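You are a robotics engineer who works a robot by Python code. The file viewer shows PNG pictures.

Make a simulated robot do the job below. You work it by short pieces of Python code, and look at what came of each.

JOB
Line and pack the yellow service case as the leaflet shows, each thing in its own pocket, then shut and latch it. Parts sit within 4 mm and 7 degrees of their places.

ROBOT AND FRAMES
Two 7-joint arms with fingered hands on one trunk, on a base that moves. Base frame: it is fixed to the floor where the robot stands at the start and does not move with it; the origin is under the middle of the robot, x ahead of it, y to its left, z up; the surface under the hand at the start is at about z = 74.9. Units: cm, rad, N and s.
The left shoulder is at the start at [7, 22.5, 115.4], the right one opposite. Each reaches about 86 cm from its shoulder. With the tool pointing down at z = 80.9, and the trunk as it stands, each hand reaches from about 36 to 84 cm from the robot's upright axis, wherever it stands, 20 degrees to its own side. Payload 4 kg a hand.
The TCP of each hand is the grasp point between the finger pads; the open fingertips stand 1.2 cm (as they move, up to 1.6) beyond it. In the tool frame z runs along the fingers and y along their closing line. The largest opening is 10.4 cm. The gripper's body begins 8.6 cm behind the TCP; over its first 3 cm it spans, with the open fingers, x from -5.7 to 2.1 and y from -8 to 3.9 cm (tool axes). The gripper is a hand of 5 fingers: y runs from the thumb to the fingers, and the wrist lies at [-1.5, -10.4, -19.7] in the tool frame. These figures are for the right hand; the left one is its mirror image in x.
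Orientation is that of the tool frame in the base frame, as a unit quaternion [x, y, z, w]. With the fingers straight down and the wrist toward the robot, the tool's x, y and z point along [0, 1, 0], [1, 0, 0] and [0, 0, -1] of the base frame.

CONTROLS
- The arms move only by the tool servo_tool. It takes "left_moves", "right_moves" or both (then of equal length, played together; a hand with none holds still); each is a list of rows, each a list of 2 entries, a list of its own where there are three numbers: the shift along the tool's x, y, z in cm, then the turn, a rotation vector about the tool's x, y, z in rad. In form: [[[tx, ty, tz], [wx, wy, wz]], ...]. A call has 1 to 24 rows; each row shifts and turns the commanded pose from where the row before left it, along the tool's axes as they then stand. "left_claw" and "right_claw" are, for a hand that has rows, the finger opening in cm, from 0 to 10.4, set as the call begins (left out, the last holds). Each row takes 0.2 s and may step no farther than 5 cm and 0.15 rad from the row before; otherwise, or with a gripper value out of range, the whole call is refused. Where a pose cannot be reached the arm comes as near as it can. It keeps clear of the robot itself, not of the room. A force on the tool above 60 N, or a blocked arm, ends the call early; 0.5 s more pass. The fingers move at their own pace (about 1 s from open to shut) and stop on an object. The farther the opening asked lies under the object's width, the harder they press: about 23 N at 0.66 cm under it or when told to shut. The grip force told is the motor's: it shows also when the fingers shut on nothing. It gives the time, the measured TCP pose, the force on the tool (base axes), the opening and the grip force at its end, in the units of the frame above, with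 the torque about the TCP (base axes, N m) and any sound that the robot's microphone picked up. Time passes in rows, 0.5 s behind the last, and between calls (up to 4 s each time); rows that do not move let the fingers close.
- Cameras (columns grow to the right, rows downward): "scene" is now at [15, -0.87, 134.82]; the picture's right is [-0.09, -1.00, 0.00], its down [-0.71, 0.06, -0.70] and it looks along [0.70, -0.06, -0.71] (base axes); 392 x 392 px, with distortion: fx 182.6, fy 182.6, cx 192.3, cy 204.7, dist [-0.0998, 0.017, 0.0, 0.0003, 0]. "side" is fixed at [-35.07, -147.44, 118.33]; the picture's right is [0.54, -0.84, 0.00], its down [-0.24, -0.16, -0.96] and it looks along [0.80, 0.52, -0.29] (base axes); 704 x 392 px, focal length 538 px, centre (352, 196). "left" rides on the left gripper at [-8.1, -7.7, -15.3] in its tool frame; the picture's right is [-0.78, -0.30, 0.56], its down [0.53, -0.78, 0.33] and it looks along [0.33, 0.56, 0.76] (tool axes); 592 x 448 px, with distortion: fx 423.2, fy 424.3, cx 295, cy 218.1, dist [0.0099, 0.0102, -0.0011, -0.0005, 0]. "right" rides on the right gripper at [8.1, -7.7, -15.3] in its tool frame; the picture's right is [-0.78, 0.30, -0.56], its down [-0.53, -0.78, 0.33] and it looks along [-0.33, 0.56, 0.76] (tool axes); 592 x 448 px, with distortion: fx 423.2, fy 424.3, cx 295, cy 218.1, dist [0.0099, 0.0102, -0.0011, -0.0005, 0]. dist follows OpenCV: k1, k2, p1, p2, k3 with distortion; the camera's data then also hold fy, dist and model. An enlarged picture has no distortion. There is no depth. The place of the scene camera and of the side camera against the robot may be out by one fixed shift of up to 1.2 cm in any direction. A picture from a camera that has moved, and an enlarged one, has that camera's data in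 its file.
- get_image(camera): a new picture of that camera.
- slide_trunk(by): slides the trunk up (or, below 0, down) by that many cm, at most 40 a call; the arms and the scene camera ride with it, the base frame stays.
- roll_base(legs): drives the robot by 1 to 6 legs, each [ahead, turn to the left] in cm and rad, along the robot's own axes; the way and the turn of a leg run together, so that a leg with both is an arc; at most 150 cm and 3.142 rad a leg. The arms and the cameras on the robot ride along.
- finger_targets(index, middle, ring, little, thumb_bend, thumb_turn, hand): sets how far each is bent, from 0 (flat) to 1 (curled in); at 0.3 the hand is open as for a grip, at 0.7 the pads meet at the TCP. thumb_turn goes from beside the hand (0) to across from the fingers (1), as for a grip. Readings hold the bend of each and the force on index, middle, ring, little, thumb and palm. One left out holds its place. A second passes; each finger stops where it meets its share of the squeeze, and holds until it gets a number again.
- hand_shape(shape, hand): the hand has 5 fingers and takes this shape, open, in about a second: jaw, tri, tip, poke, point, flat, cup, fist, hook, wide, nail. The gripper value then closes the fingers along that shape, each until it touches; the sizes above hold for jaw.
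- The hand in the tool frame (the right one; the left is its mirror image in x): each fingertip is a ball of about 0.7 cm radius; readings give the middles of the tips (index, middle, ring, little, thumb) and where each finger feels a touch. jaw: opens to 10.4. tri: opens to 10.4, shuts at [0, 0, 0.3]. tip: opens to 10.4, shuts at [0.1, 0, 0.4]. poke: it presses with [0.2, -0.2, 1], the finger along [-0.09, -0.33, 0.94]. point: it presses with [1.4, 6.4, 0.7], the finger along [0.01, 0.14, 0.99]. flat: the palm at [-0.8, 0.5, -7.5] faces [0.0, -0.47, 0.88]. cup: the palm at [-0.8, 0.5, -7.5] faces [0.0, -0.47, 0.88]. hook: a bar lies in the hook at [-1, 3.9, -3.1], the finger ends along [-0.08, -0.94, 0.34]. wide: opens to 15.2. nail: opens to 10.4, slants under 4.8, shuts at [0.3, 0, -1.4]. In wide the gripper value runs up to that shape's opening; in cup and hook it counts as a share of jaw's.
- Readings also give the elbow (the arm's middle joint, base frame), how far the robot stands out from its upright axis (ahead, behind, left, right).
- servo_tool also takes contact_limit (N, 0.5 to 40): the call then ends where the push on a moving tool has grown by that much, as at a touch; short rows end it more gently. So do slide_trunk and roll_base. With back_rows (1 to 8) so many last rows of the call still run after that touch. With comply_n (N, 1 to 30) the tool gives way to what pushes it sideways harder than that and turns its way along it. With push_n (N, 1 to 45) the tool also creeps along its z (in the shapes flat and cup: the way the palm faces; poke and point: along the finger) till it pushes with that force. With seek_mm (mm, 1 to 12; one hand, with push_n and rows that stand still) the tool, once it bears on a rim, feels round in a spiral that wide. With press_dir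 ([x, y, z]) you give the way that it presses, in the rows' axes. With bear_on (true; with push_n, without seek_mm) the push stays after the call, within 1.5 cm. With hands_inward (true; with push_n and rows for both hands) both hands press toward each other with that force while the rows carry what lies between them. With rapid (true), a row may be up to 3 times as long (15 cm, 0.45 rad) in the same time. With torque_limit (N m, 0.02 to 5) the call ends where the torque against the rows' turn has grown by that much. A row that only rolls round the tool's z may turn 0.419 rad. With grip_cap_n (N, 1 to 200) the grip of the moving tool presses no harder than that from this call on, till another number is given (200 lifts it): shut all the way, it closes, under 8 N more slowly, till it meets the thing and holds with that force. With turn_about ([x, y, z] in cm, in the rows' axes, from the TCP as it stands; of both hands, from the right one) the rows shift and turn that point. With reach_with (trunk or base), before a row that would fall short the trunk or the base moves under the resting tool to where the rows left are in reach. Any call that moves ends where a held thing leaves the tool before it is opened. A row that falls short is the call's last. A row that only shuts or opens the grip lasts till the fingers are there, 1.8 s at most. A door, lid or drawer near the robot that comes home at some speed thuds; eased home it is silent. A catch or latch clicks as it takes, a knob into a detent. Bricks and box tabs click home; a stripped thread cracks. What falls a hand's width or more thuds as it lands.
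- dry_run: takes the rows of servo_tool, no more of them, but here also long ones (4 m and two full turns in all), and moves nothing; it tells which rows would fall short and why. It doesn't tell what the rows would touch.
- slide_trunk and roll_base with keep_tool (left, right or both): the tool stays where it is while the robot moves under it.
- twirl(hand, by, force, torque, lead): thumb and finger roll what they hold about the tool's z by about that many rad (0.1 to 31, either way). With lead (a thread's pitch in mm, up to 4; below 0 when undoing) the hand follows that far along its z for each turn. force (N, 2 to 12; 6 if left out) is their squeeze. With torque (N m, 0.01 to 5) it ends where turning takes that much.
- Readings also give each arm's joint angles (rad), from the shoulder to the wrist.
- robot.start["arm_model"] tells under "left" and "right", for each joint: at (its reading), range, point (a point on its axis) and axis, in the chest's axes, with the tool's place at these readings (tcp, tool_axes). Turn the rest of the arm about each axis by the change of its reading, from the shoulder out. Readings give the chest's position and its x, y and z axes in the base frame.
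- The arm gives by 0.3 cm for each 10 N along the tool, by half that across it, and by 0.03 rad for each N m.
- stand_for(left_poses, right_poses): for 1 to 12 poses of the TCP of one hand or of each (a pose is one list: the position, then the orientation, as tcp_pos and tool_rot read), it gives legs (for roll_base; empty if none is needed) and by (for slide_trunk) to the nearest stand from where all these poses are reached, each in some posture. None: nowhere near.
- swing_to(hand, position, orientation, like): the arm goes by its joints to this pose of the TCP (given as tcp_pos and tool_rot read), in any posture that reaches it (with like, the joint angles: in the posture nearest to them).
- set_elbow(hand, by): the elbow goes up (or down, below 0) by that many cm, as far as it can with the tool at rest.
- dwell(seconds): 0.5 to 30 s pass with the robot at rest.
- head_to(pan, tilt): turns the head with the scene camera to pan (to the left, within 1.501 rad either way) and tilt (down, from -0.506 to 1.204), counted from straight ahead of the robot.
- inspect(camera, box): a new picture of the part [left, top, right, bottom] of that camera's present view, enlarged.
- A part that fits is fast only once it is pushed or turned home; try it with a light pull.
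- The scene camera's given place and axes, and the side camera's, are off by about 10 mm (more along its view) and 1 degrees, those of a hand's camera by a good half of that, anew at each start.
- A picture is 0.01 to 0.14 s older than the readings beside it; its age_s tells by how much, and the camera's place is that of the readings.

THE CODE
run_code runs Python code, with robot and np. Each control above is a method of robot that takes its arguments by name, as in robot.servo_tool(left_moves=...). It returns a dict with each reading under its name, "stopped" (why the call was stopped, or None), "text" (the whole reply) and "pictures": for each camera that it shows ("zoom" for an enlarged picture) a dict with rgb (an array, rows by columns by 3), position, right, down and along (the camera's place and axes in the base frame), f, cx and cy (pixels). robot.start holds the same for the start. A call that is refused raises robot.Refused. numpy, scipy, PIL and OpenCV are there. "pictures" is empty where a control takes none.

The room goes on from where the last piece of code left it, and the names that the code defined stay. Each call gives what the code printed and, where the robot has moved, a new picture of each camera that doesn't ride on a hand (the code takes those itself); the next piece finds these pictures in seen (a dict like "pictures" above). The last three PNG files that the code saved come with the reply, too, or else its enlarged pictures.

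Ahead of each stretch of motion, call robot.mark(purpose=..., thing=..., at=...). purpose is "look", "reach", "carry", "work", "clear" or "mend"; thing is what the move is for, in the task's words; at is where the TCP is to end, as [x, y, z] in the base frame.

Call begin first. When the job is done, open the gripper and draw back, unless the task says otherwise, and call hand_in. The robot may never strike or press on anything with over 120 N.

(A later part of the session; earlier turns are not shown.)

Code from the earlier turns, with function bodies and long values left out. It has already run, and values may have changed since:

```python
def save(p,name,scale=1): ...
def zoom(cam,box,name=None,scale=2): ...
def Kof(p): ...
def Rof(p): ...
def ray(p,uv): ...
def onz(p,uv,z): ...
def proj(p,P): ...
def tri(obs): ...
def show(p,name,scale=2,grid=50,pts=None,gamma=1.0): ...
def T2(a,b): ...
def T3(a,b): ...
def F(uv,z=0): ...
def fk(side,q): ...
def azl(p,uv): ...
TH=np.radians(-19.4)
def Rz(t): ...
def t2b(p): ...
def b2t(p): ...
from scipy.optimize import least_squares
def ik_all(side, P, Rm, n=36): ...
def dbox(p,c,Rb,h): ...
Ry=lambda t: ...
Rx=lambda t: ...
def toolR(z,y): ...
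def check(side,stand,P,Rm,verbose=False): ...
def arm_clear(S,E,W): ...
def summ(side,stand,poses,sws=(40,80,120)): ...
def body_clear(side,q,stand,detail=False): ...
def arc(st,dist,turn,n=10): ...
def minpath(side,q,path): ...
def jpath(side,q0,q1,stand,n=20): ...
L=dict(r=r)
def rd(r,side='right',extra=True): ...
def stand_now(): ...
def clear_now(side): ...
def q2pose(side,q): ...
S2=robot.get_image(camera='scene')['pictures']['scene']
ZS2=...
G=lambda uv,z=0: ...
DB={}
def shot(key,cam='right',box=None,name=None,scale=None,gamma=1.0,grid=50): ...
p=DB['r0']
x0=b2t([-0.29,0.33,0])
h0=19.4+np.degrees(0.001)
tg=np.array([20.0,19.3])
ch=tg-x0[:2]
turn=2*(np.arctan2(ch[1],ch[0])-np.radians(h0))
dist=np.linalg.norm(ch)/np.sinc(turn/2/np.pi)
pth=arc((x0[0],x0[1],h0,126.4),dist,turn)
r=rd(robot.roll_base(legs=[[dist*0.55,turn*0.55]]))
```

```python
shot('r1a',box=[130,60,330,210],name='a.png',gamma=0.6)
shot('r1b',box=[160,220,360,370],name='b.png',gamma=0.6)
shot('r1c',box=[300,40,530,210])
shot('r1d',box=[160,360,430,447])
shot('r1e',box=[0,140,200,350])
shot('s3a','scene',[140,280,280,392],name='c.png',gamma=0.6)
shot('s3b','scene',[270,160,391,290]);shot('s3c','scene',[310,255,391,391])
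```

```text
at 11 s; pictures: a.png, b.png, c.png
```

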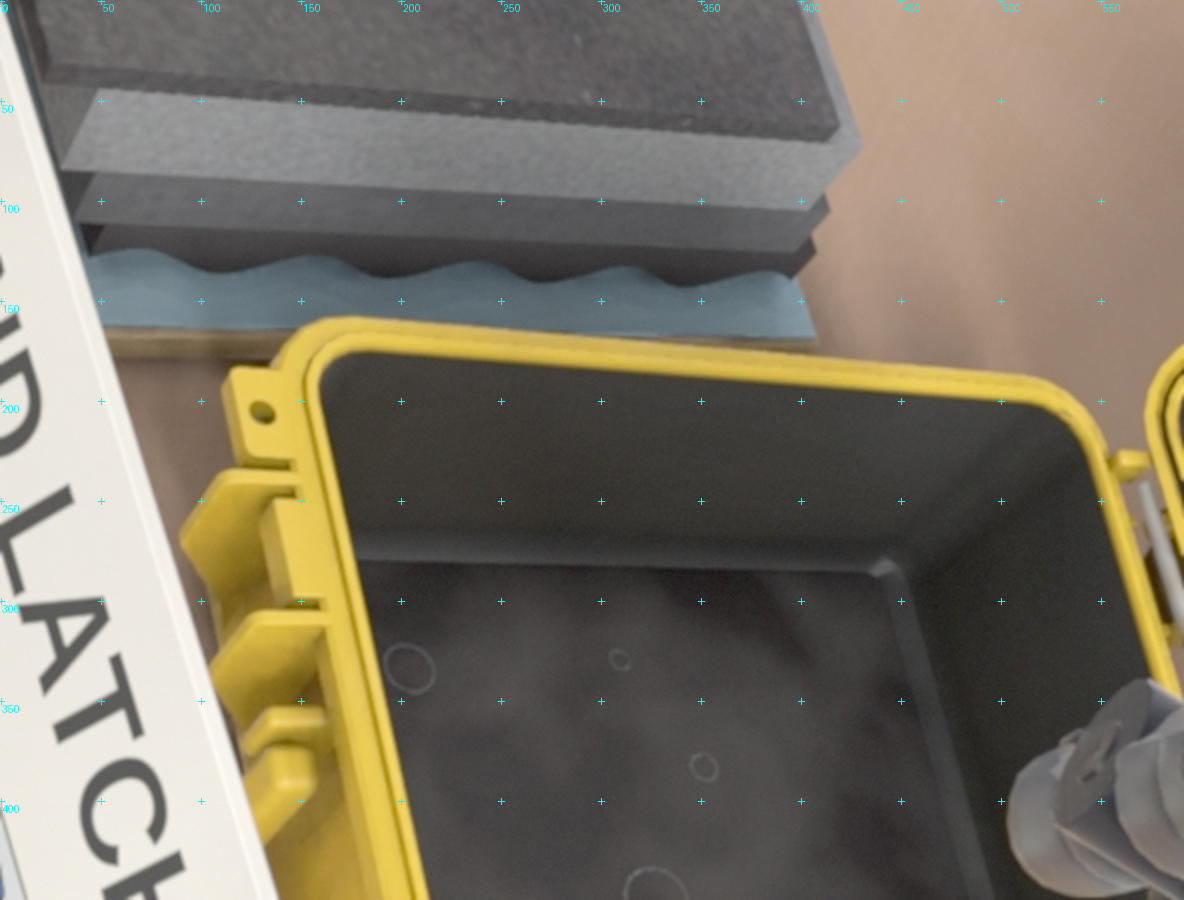

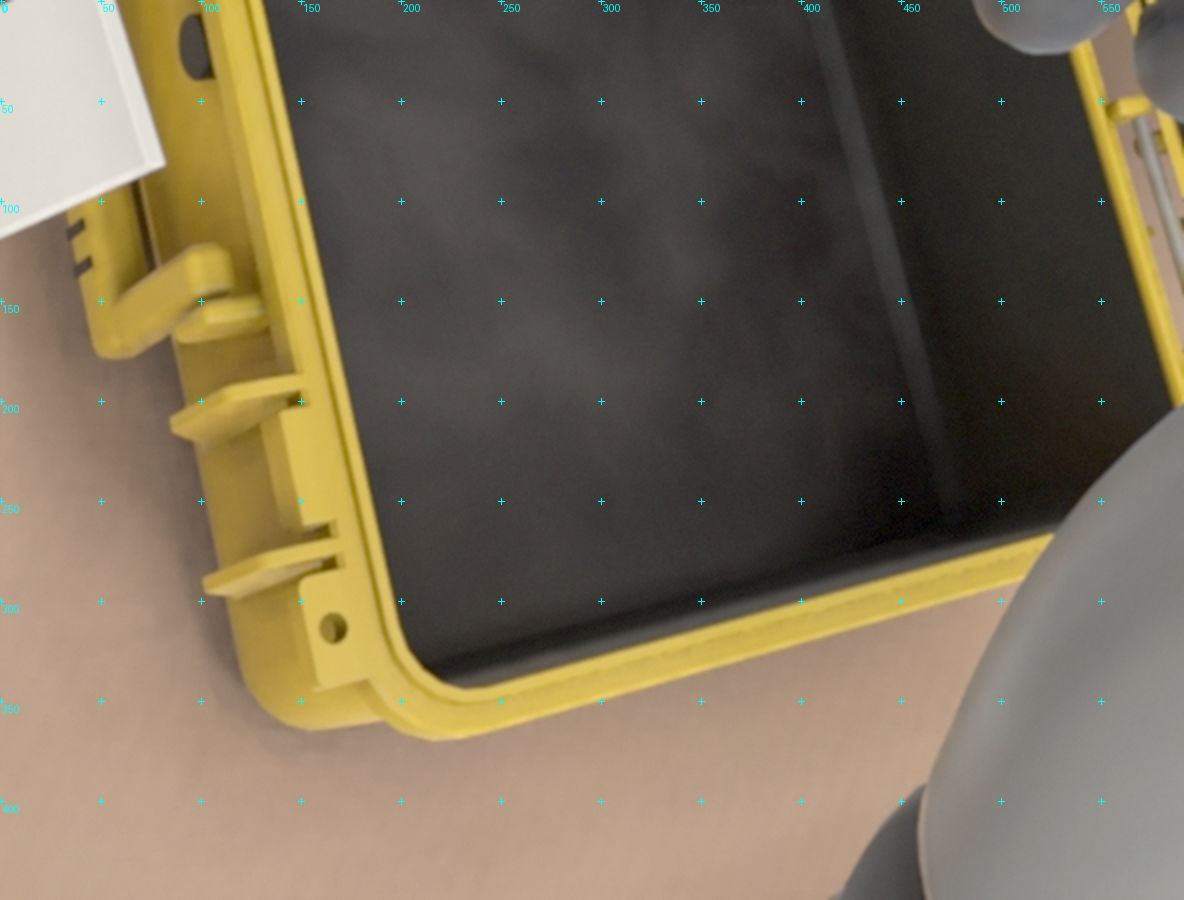

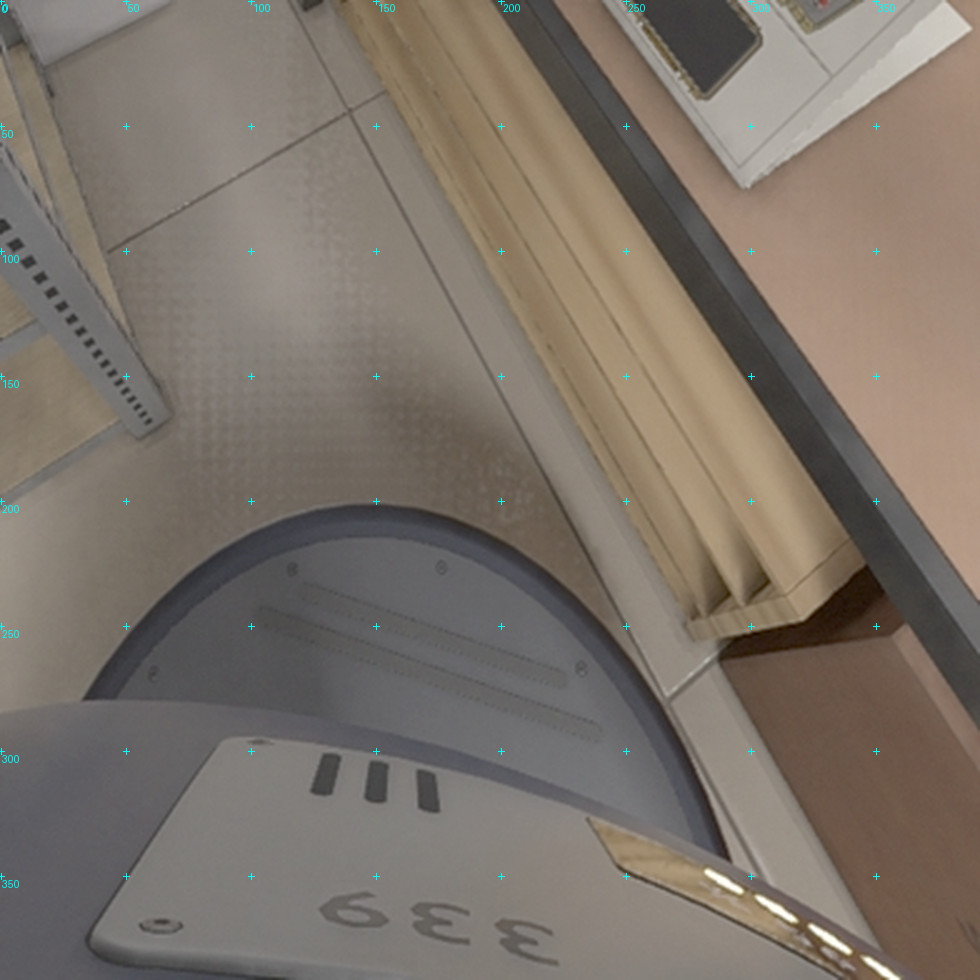

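```python
p=DB['s3a'];G=lambda uv,z=0: b2t(onz(p,(uv[0]/2.5,uv[1]/2.5),z))
me=b2t([14.86,3.54,0])
for z in (20,22,25):
    pts=np.array([G(uv,z)[:2] for uv in [(83,699),(150,610),(250,535),(380,503),(500,533),(600,610),(680,730),(728,862)]])
    f=least_squares(lambda c:np.linalg.norm(pts-c[:2],axis=1)-c[2],[10,10,27]); print(z,f.x,me[:2]-f.x[:2])
for n,uv in dict(postA=(171,412),postB=(138,440),crateR=(693,641),crateM=(540,385),crateL=(380,85)).items(): print(n,G(uv))
p=DB['r1b'];print('leaf corner',b2t(onz(p,(165/2,165/2),101)), 'hole',b2t(onz(p,(333/2,628/2),83)))
```

```text
20 [14.45  6.99 27.29] [-1.61  1.29]
22 [14.56  7.21 26.85] [-1.72  1.07]
25 [14.73  7.53 26.2 ] [-1.88  0.74]
postA [13.81 49.12  0.  ]
postB [ 9.9  48.57  0.  ]
crateR [50.12  8.59  0.  ]
crateM [49.17 32.13  0.  ]
crateL [49.81 67.77  0.  ]
leaf corner [ 63.95  29.06 101.  ] hole [72.75 23.77 83.  ]
at 11 s; pictures: none, as the robot has not moved
```

```python
OB={'leaf':(np.array([56.6,50,88.1]),Ry(np.radians(30)),np.array([0.5,21.5,15.2])),
    'shelf':(np.array([-37.5,69.5,100]),np.eye(3),np.array([50,20,100])),
    'lid':(np.array([105,32.8,92.5]),Rz(np.radians(-4.7))@Ry(np.radians(35)),np.array([1.5,14.5,12])),
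    'wall':(np.array([50,98,100]),np.eye(3),np.array([200,10,100])),
    'table':(np.array([82.3,30,71]),np.eye(3),np.array([37,54.5,4]))}
xyh=L['r']['robot x, y, heading']; x0=b2t([xyh[0],xyh[1],0]); h0=xyh[2]-TH
tg=np.array([19.4,19.3]); ch=tg-x0[:2]; turn=2*(np.arctan2(ch[1],ch[0])-h0); dist=np.linalg.norm(ch)/np.sinc(turn/2/np.pi)
turn*=0.93
print(dist,turn,np.degrees(h0+turn))
pth=arc((x0[0],x0[1],np.degrees(h0),126.4),dist,turn)
print(pth[-1],minpath('left',L['r']['left_joint angles'],pth),minpath('right',L['r']['right_joint angles'],pth))
robot.mark(purpose='reach',thing='foam stack',at=t2b([60,53,110.9]).tolist())
r=rd(robot.roll_base(legs=[[dist,turn]])); print(r['robot x, y, heading'],stand_now())
r=rd(robot.head_to(pan=-0.8,tilt=0.8))
shot('r2',name='a.png',gamma=0.7)
shot('s4','scene',name='b.png',gamma=0.8)
```

```text
12.925934797832594 0.39523438329538413 69.71912358610015
(19.570117635826154, 19.212359971304373, 69.71912358610015, 126.4) {'leaf': 37.6, 'shelf': 8.9, 'lid': 85.8, 'wall': 47.4, 'table': 34.1} {'leaf': 8.0, 'shelf': 34.5, 'lid': 31.3, 'wall': 28.0, 'table': 34.5}
t 16.5 stop stopped in leg 1: the robot was blocked (the scanner: something stands in the base's way); the commanded pose is now the measured one | tcp [ 75.16  26.58 110.84] tbl [ 62.06  50.04 110.84] F [-0.2, 0.2, 0.3] T [0.0, -0.02, 0.02] w 10.37 gf 0.0
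   q [0.871, 1.1, -0.599, 2.314, -2.135, 1.648, -2.224] elb [ 74.73  16.55 117.22] chest [24.47, 10.66, 126.46] ff [0.0, 0.0, 0.0, 0.0, 0.1, 0.0] clear {'leaf': (16.5, 8.1)}
[24.59, 10.37, 0.822] (19.539820774097517, 18.182736430915647, 66.40174035832544, 126.46)
t 18.2 stop None | tcp [ 75.16  26.59 110.84] tbl [ 62.06  50.05 110.84] F [0.1, 0.1, -0.1] T [0.0, -0.02, -0.02] w 10.37 gf 0.0
   q [0.871, 1.098, -0.599, 2.314, -2.135, 1.648, -2.224] elb [ 74.73  16.55 117.22] chest [24.47, 10.67, 126.46] ff [0.0, 0.0, 0.1, 0.0, 0.0, 0.0] clear {'leaf': (16.5, 8.0)}
at 18 s; pictures: scene, side, a.png, b.png
```

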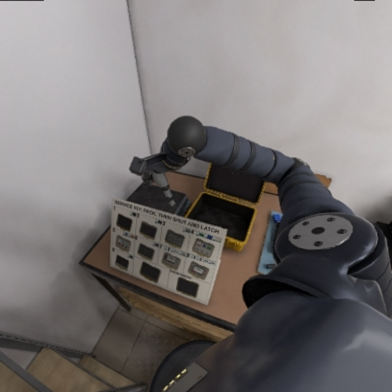

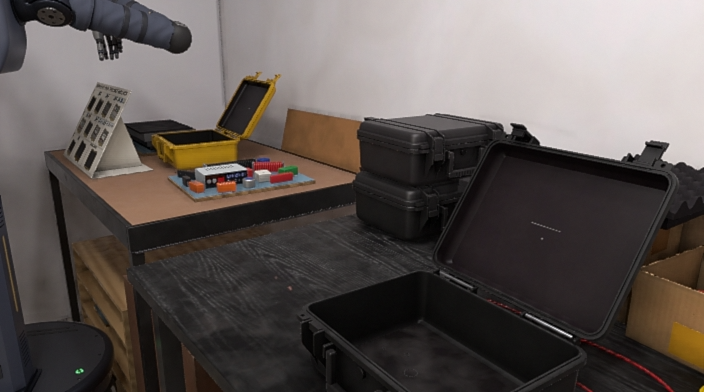

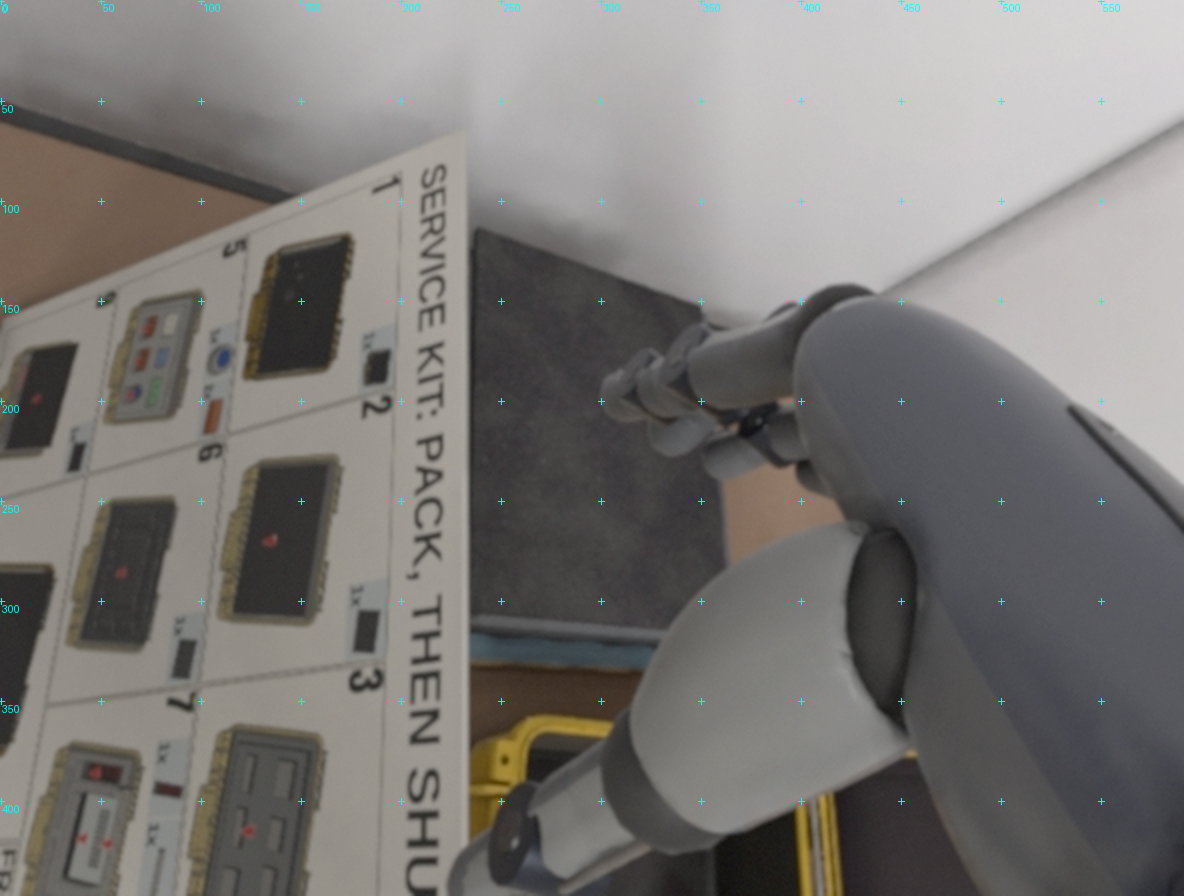

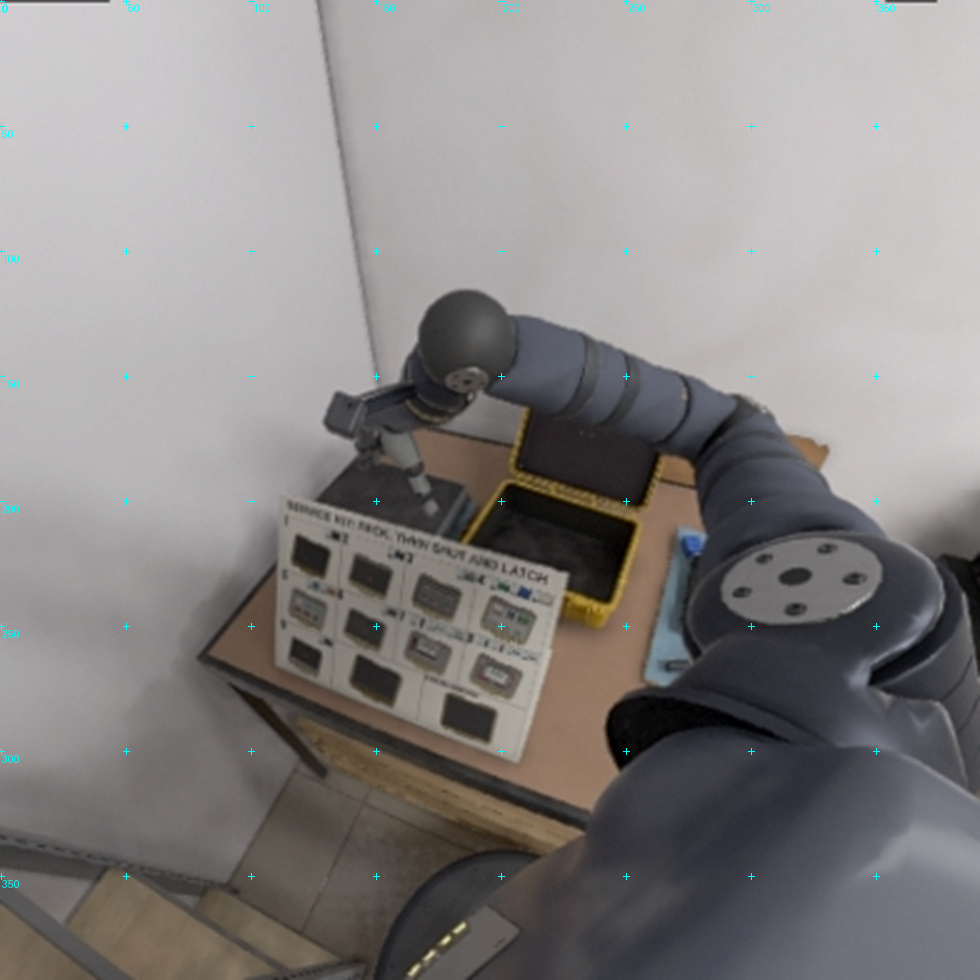

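```python
shot('r2a',box=[200,50,400,200],name='a.png',gamma=0.7)
shot('r2b',box=[200,270,400,420],name='b.png',gamma=0.7)
shot('s4a','scene',[180,175,265,260],name='c.png',gamma=0.6)
shot('s4b','scene',[105,170,200,265]);shot('s4c','scene',[245,200,300,285])
```

```text
at 18 s; pictures: a.png, b.png, c.png
```

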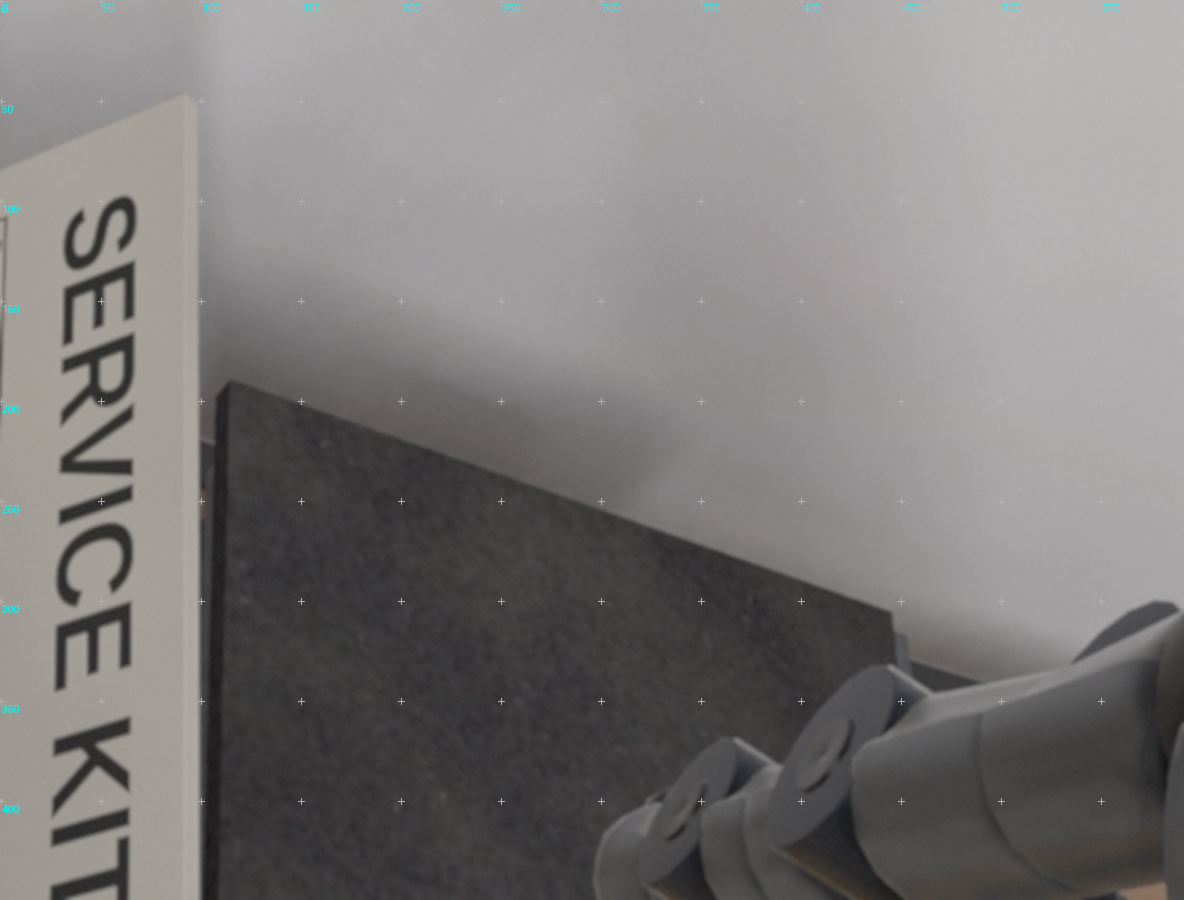

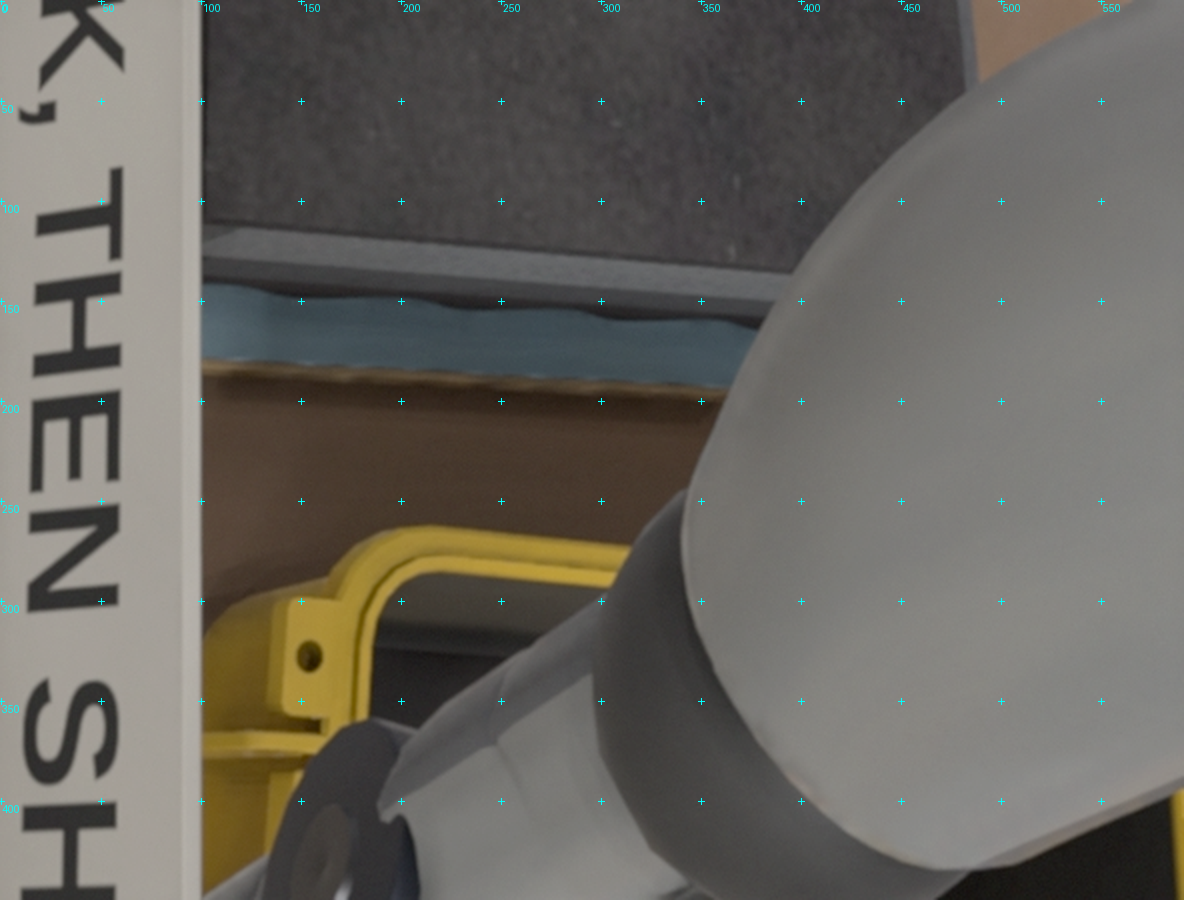

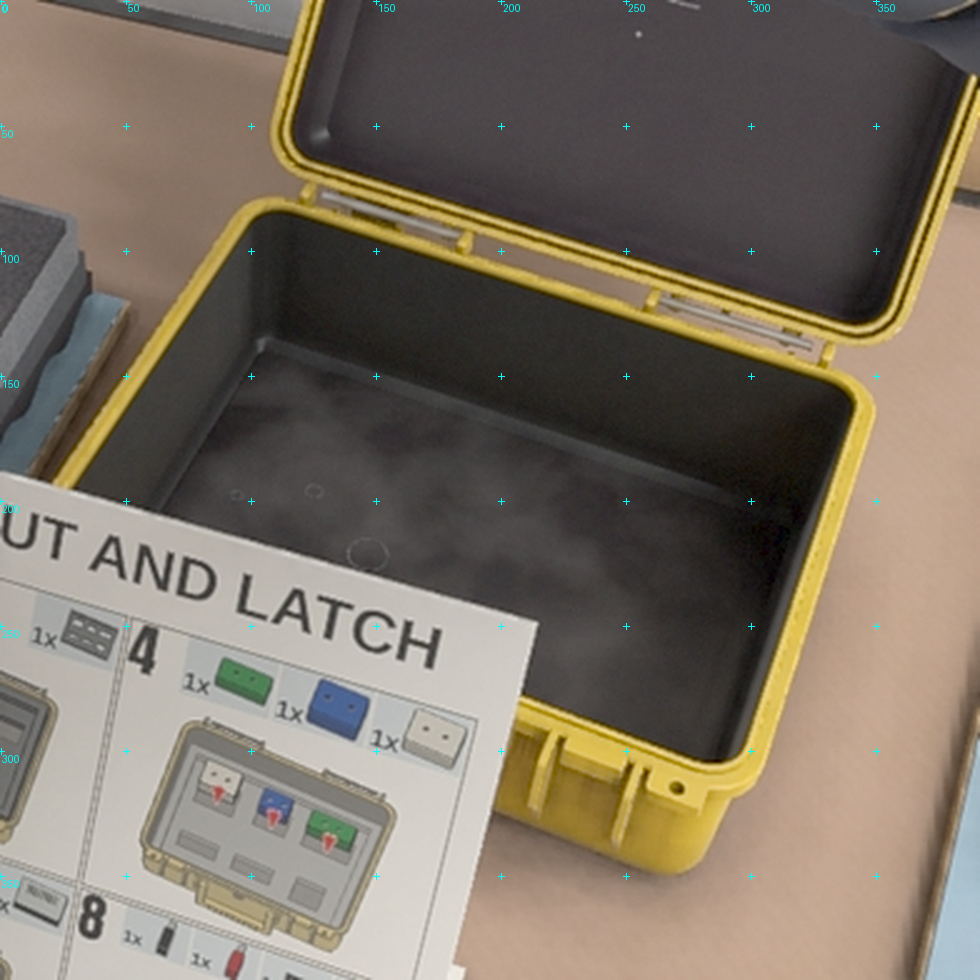

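```python
shot('r2c',box=[20,130,150,330],name='a.png',gamma=0.7,grid=0)
show(DB['s4b'],'b.png',2.5,gamma=0.6)
show(DB['r1d'],'c.png',2,gamma=0.8)
```

```text
at 18 s; pictures: a.png, b.png, c.png
```

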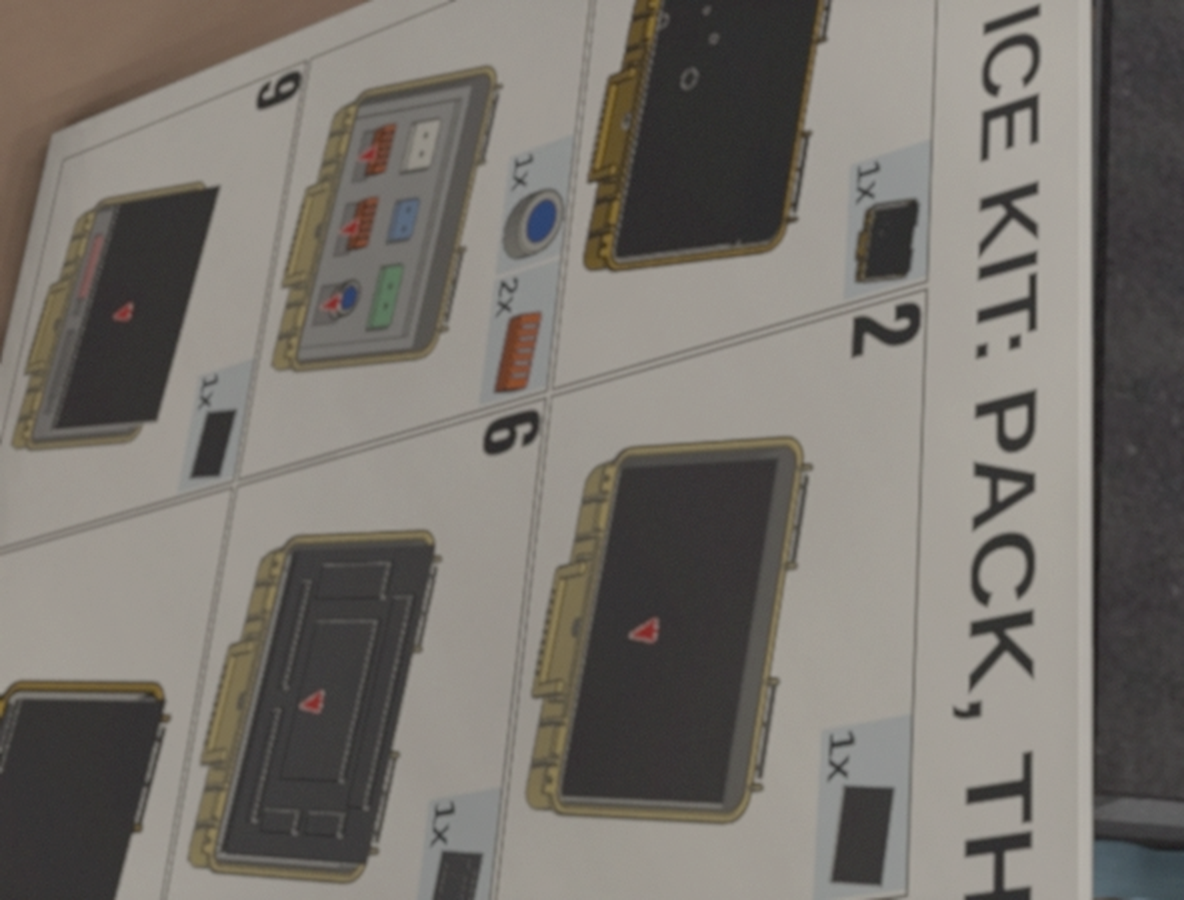

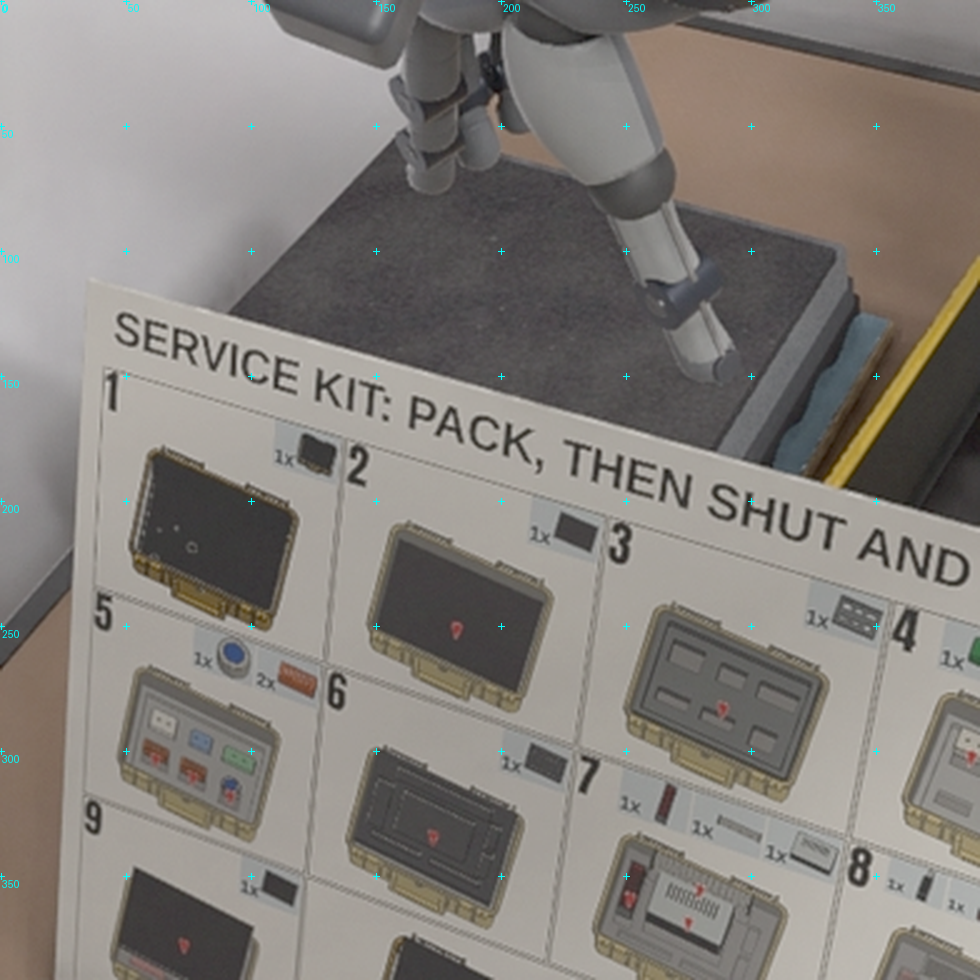

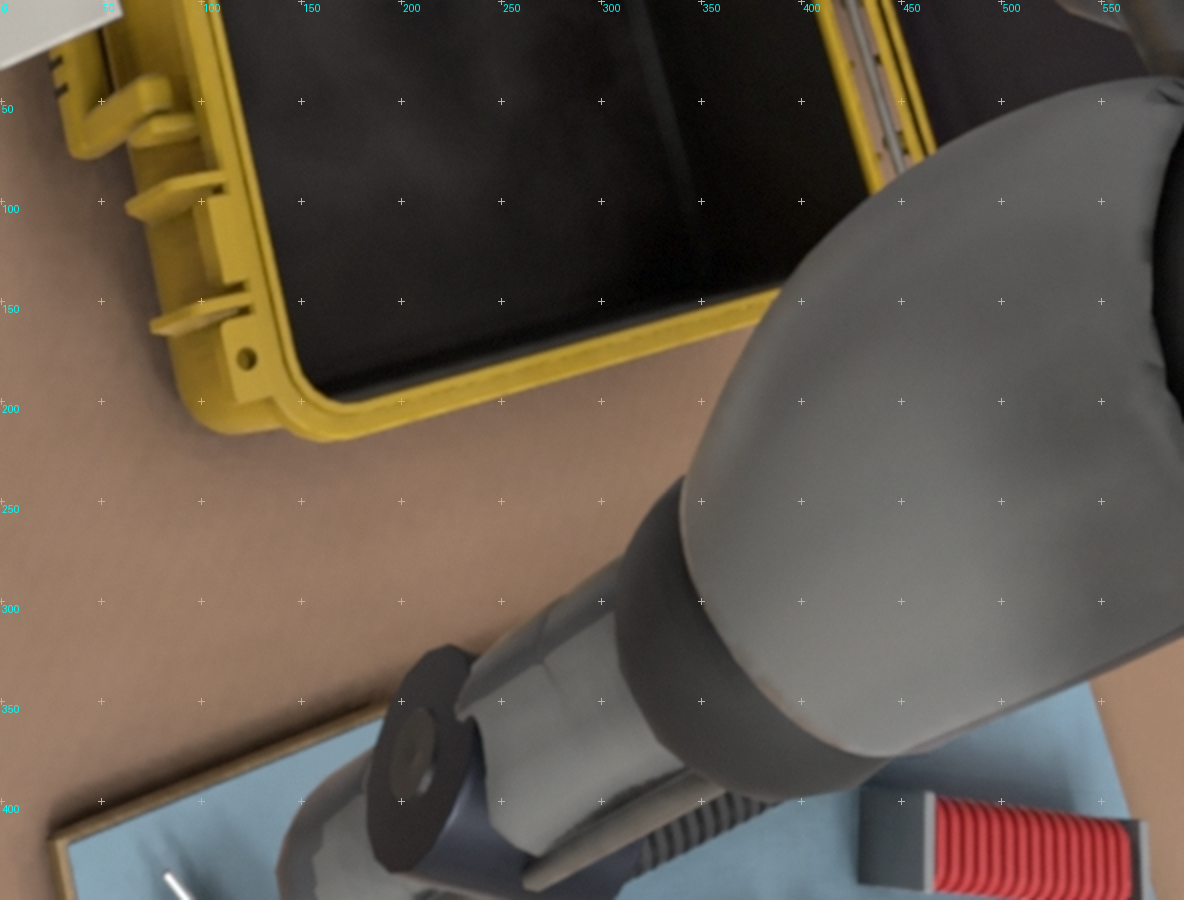

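```python
show(ZS2['mat'],'a.png',2.5)
show(DB['s3c'],'b.png',2.5)
show(DB['r0d'],'c.png',2,gamma=0.7)
```

```text
at 18 s; pictures: a.png, b.png, c.png
```

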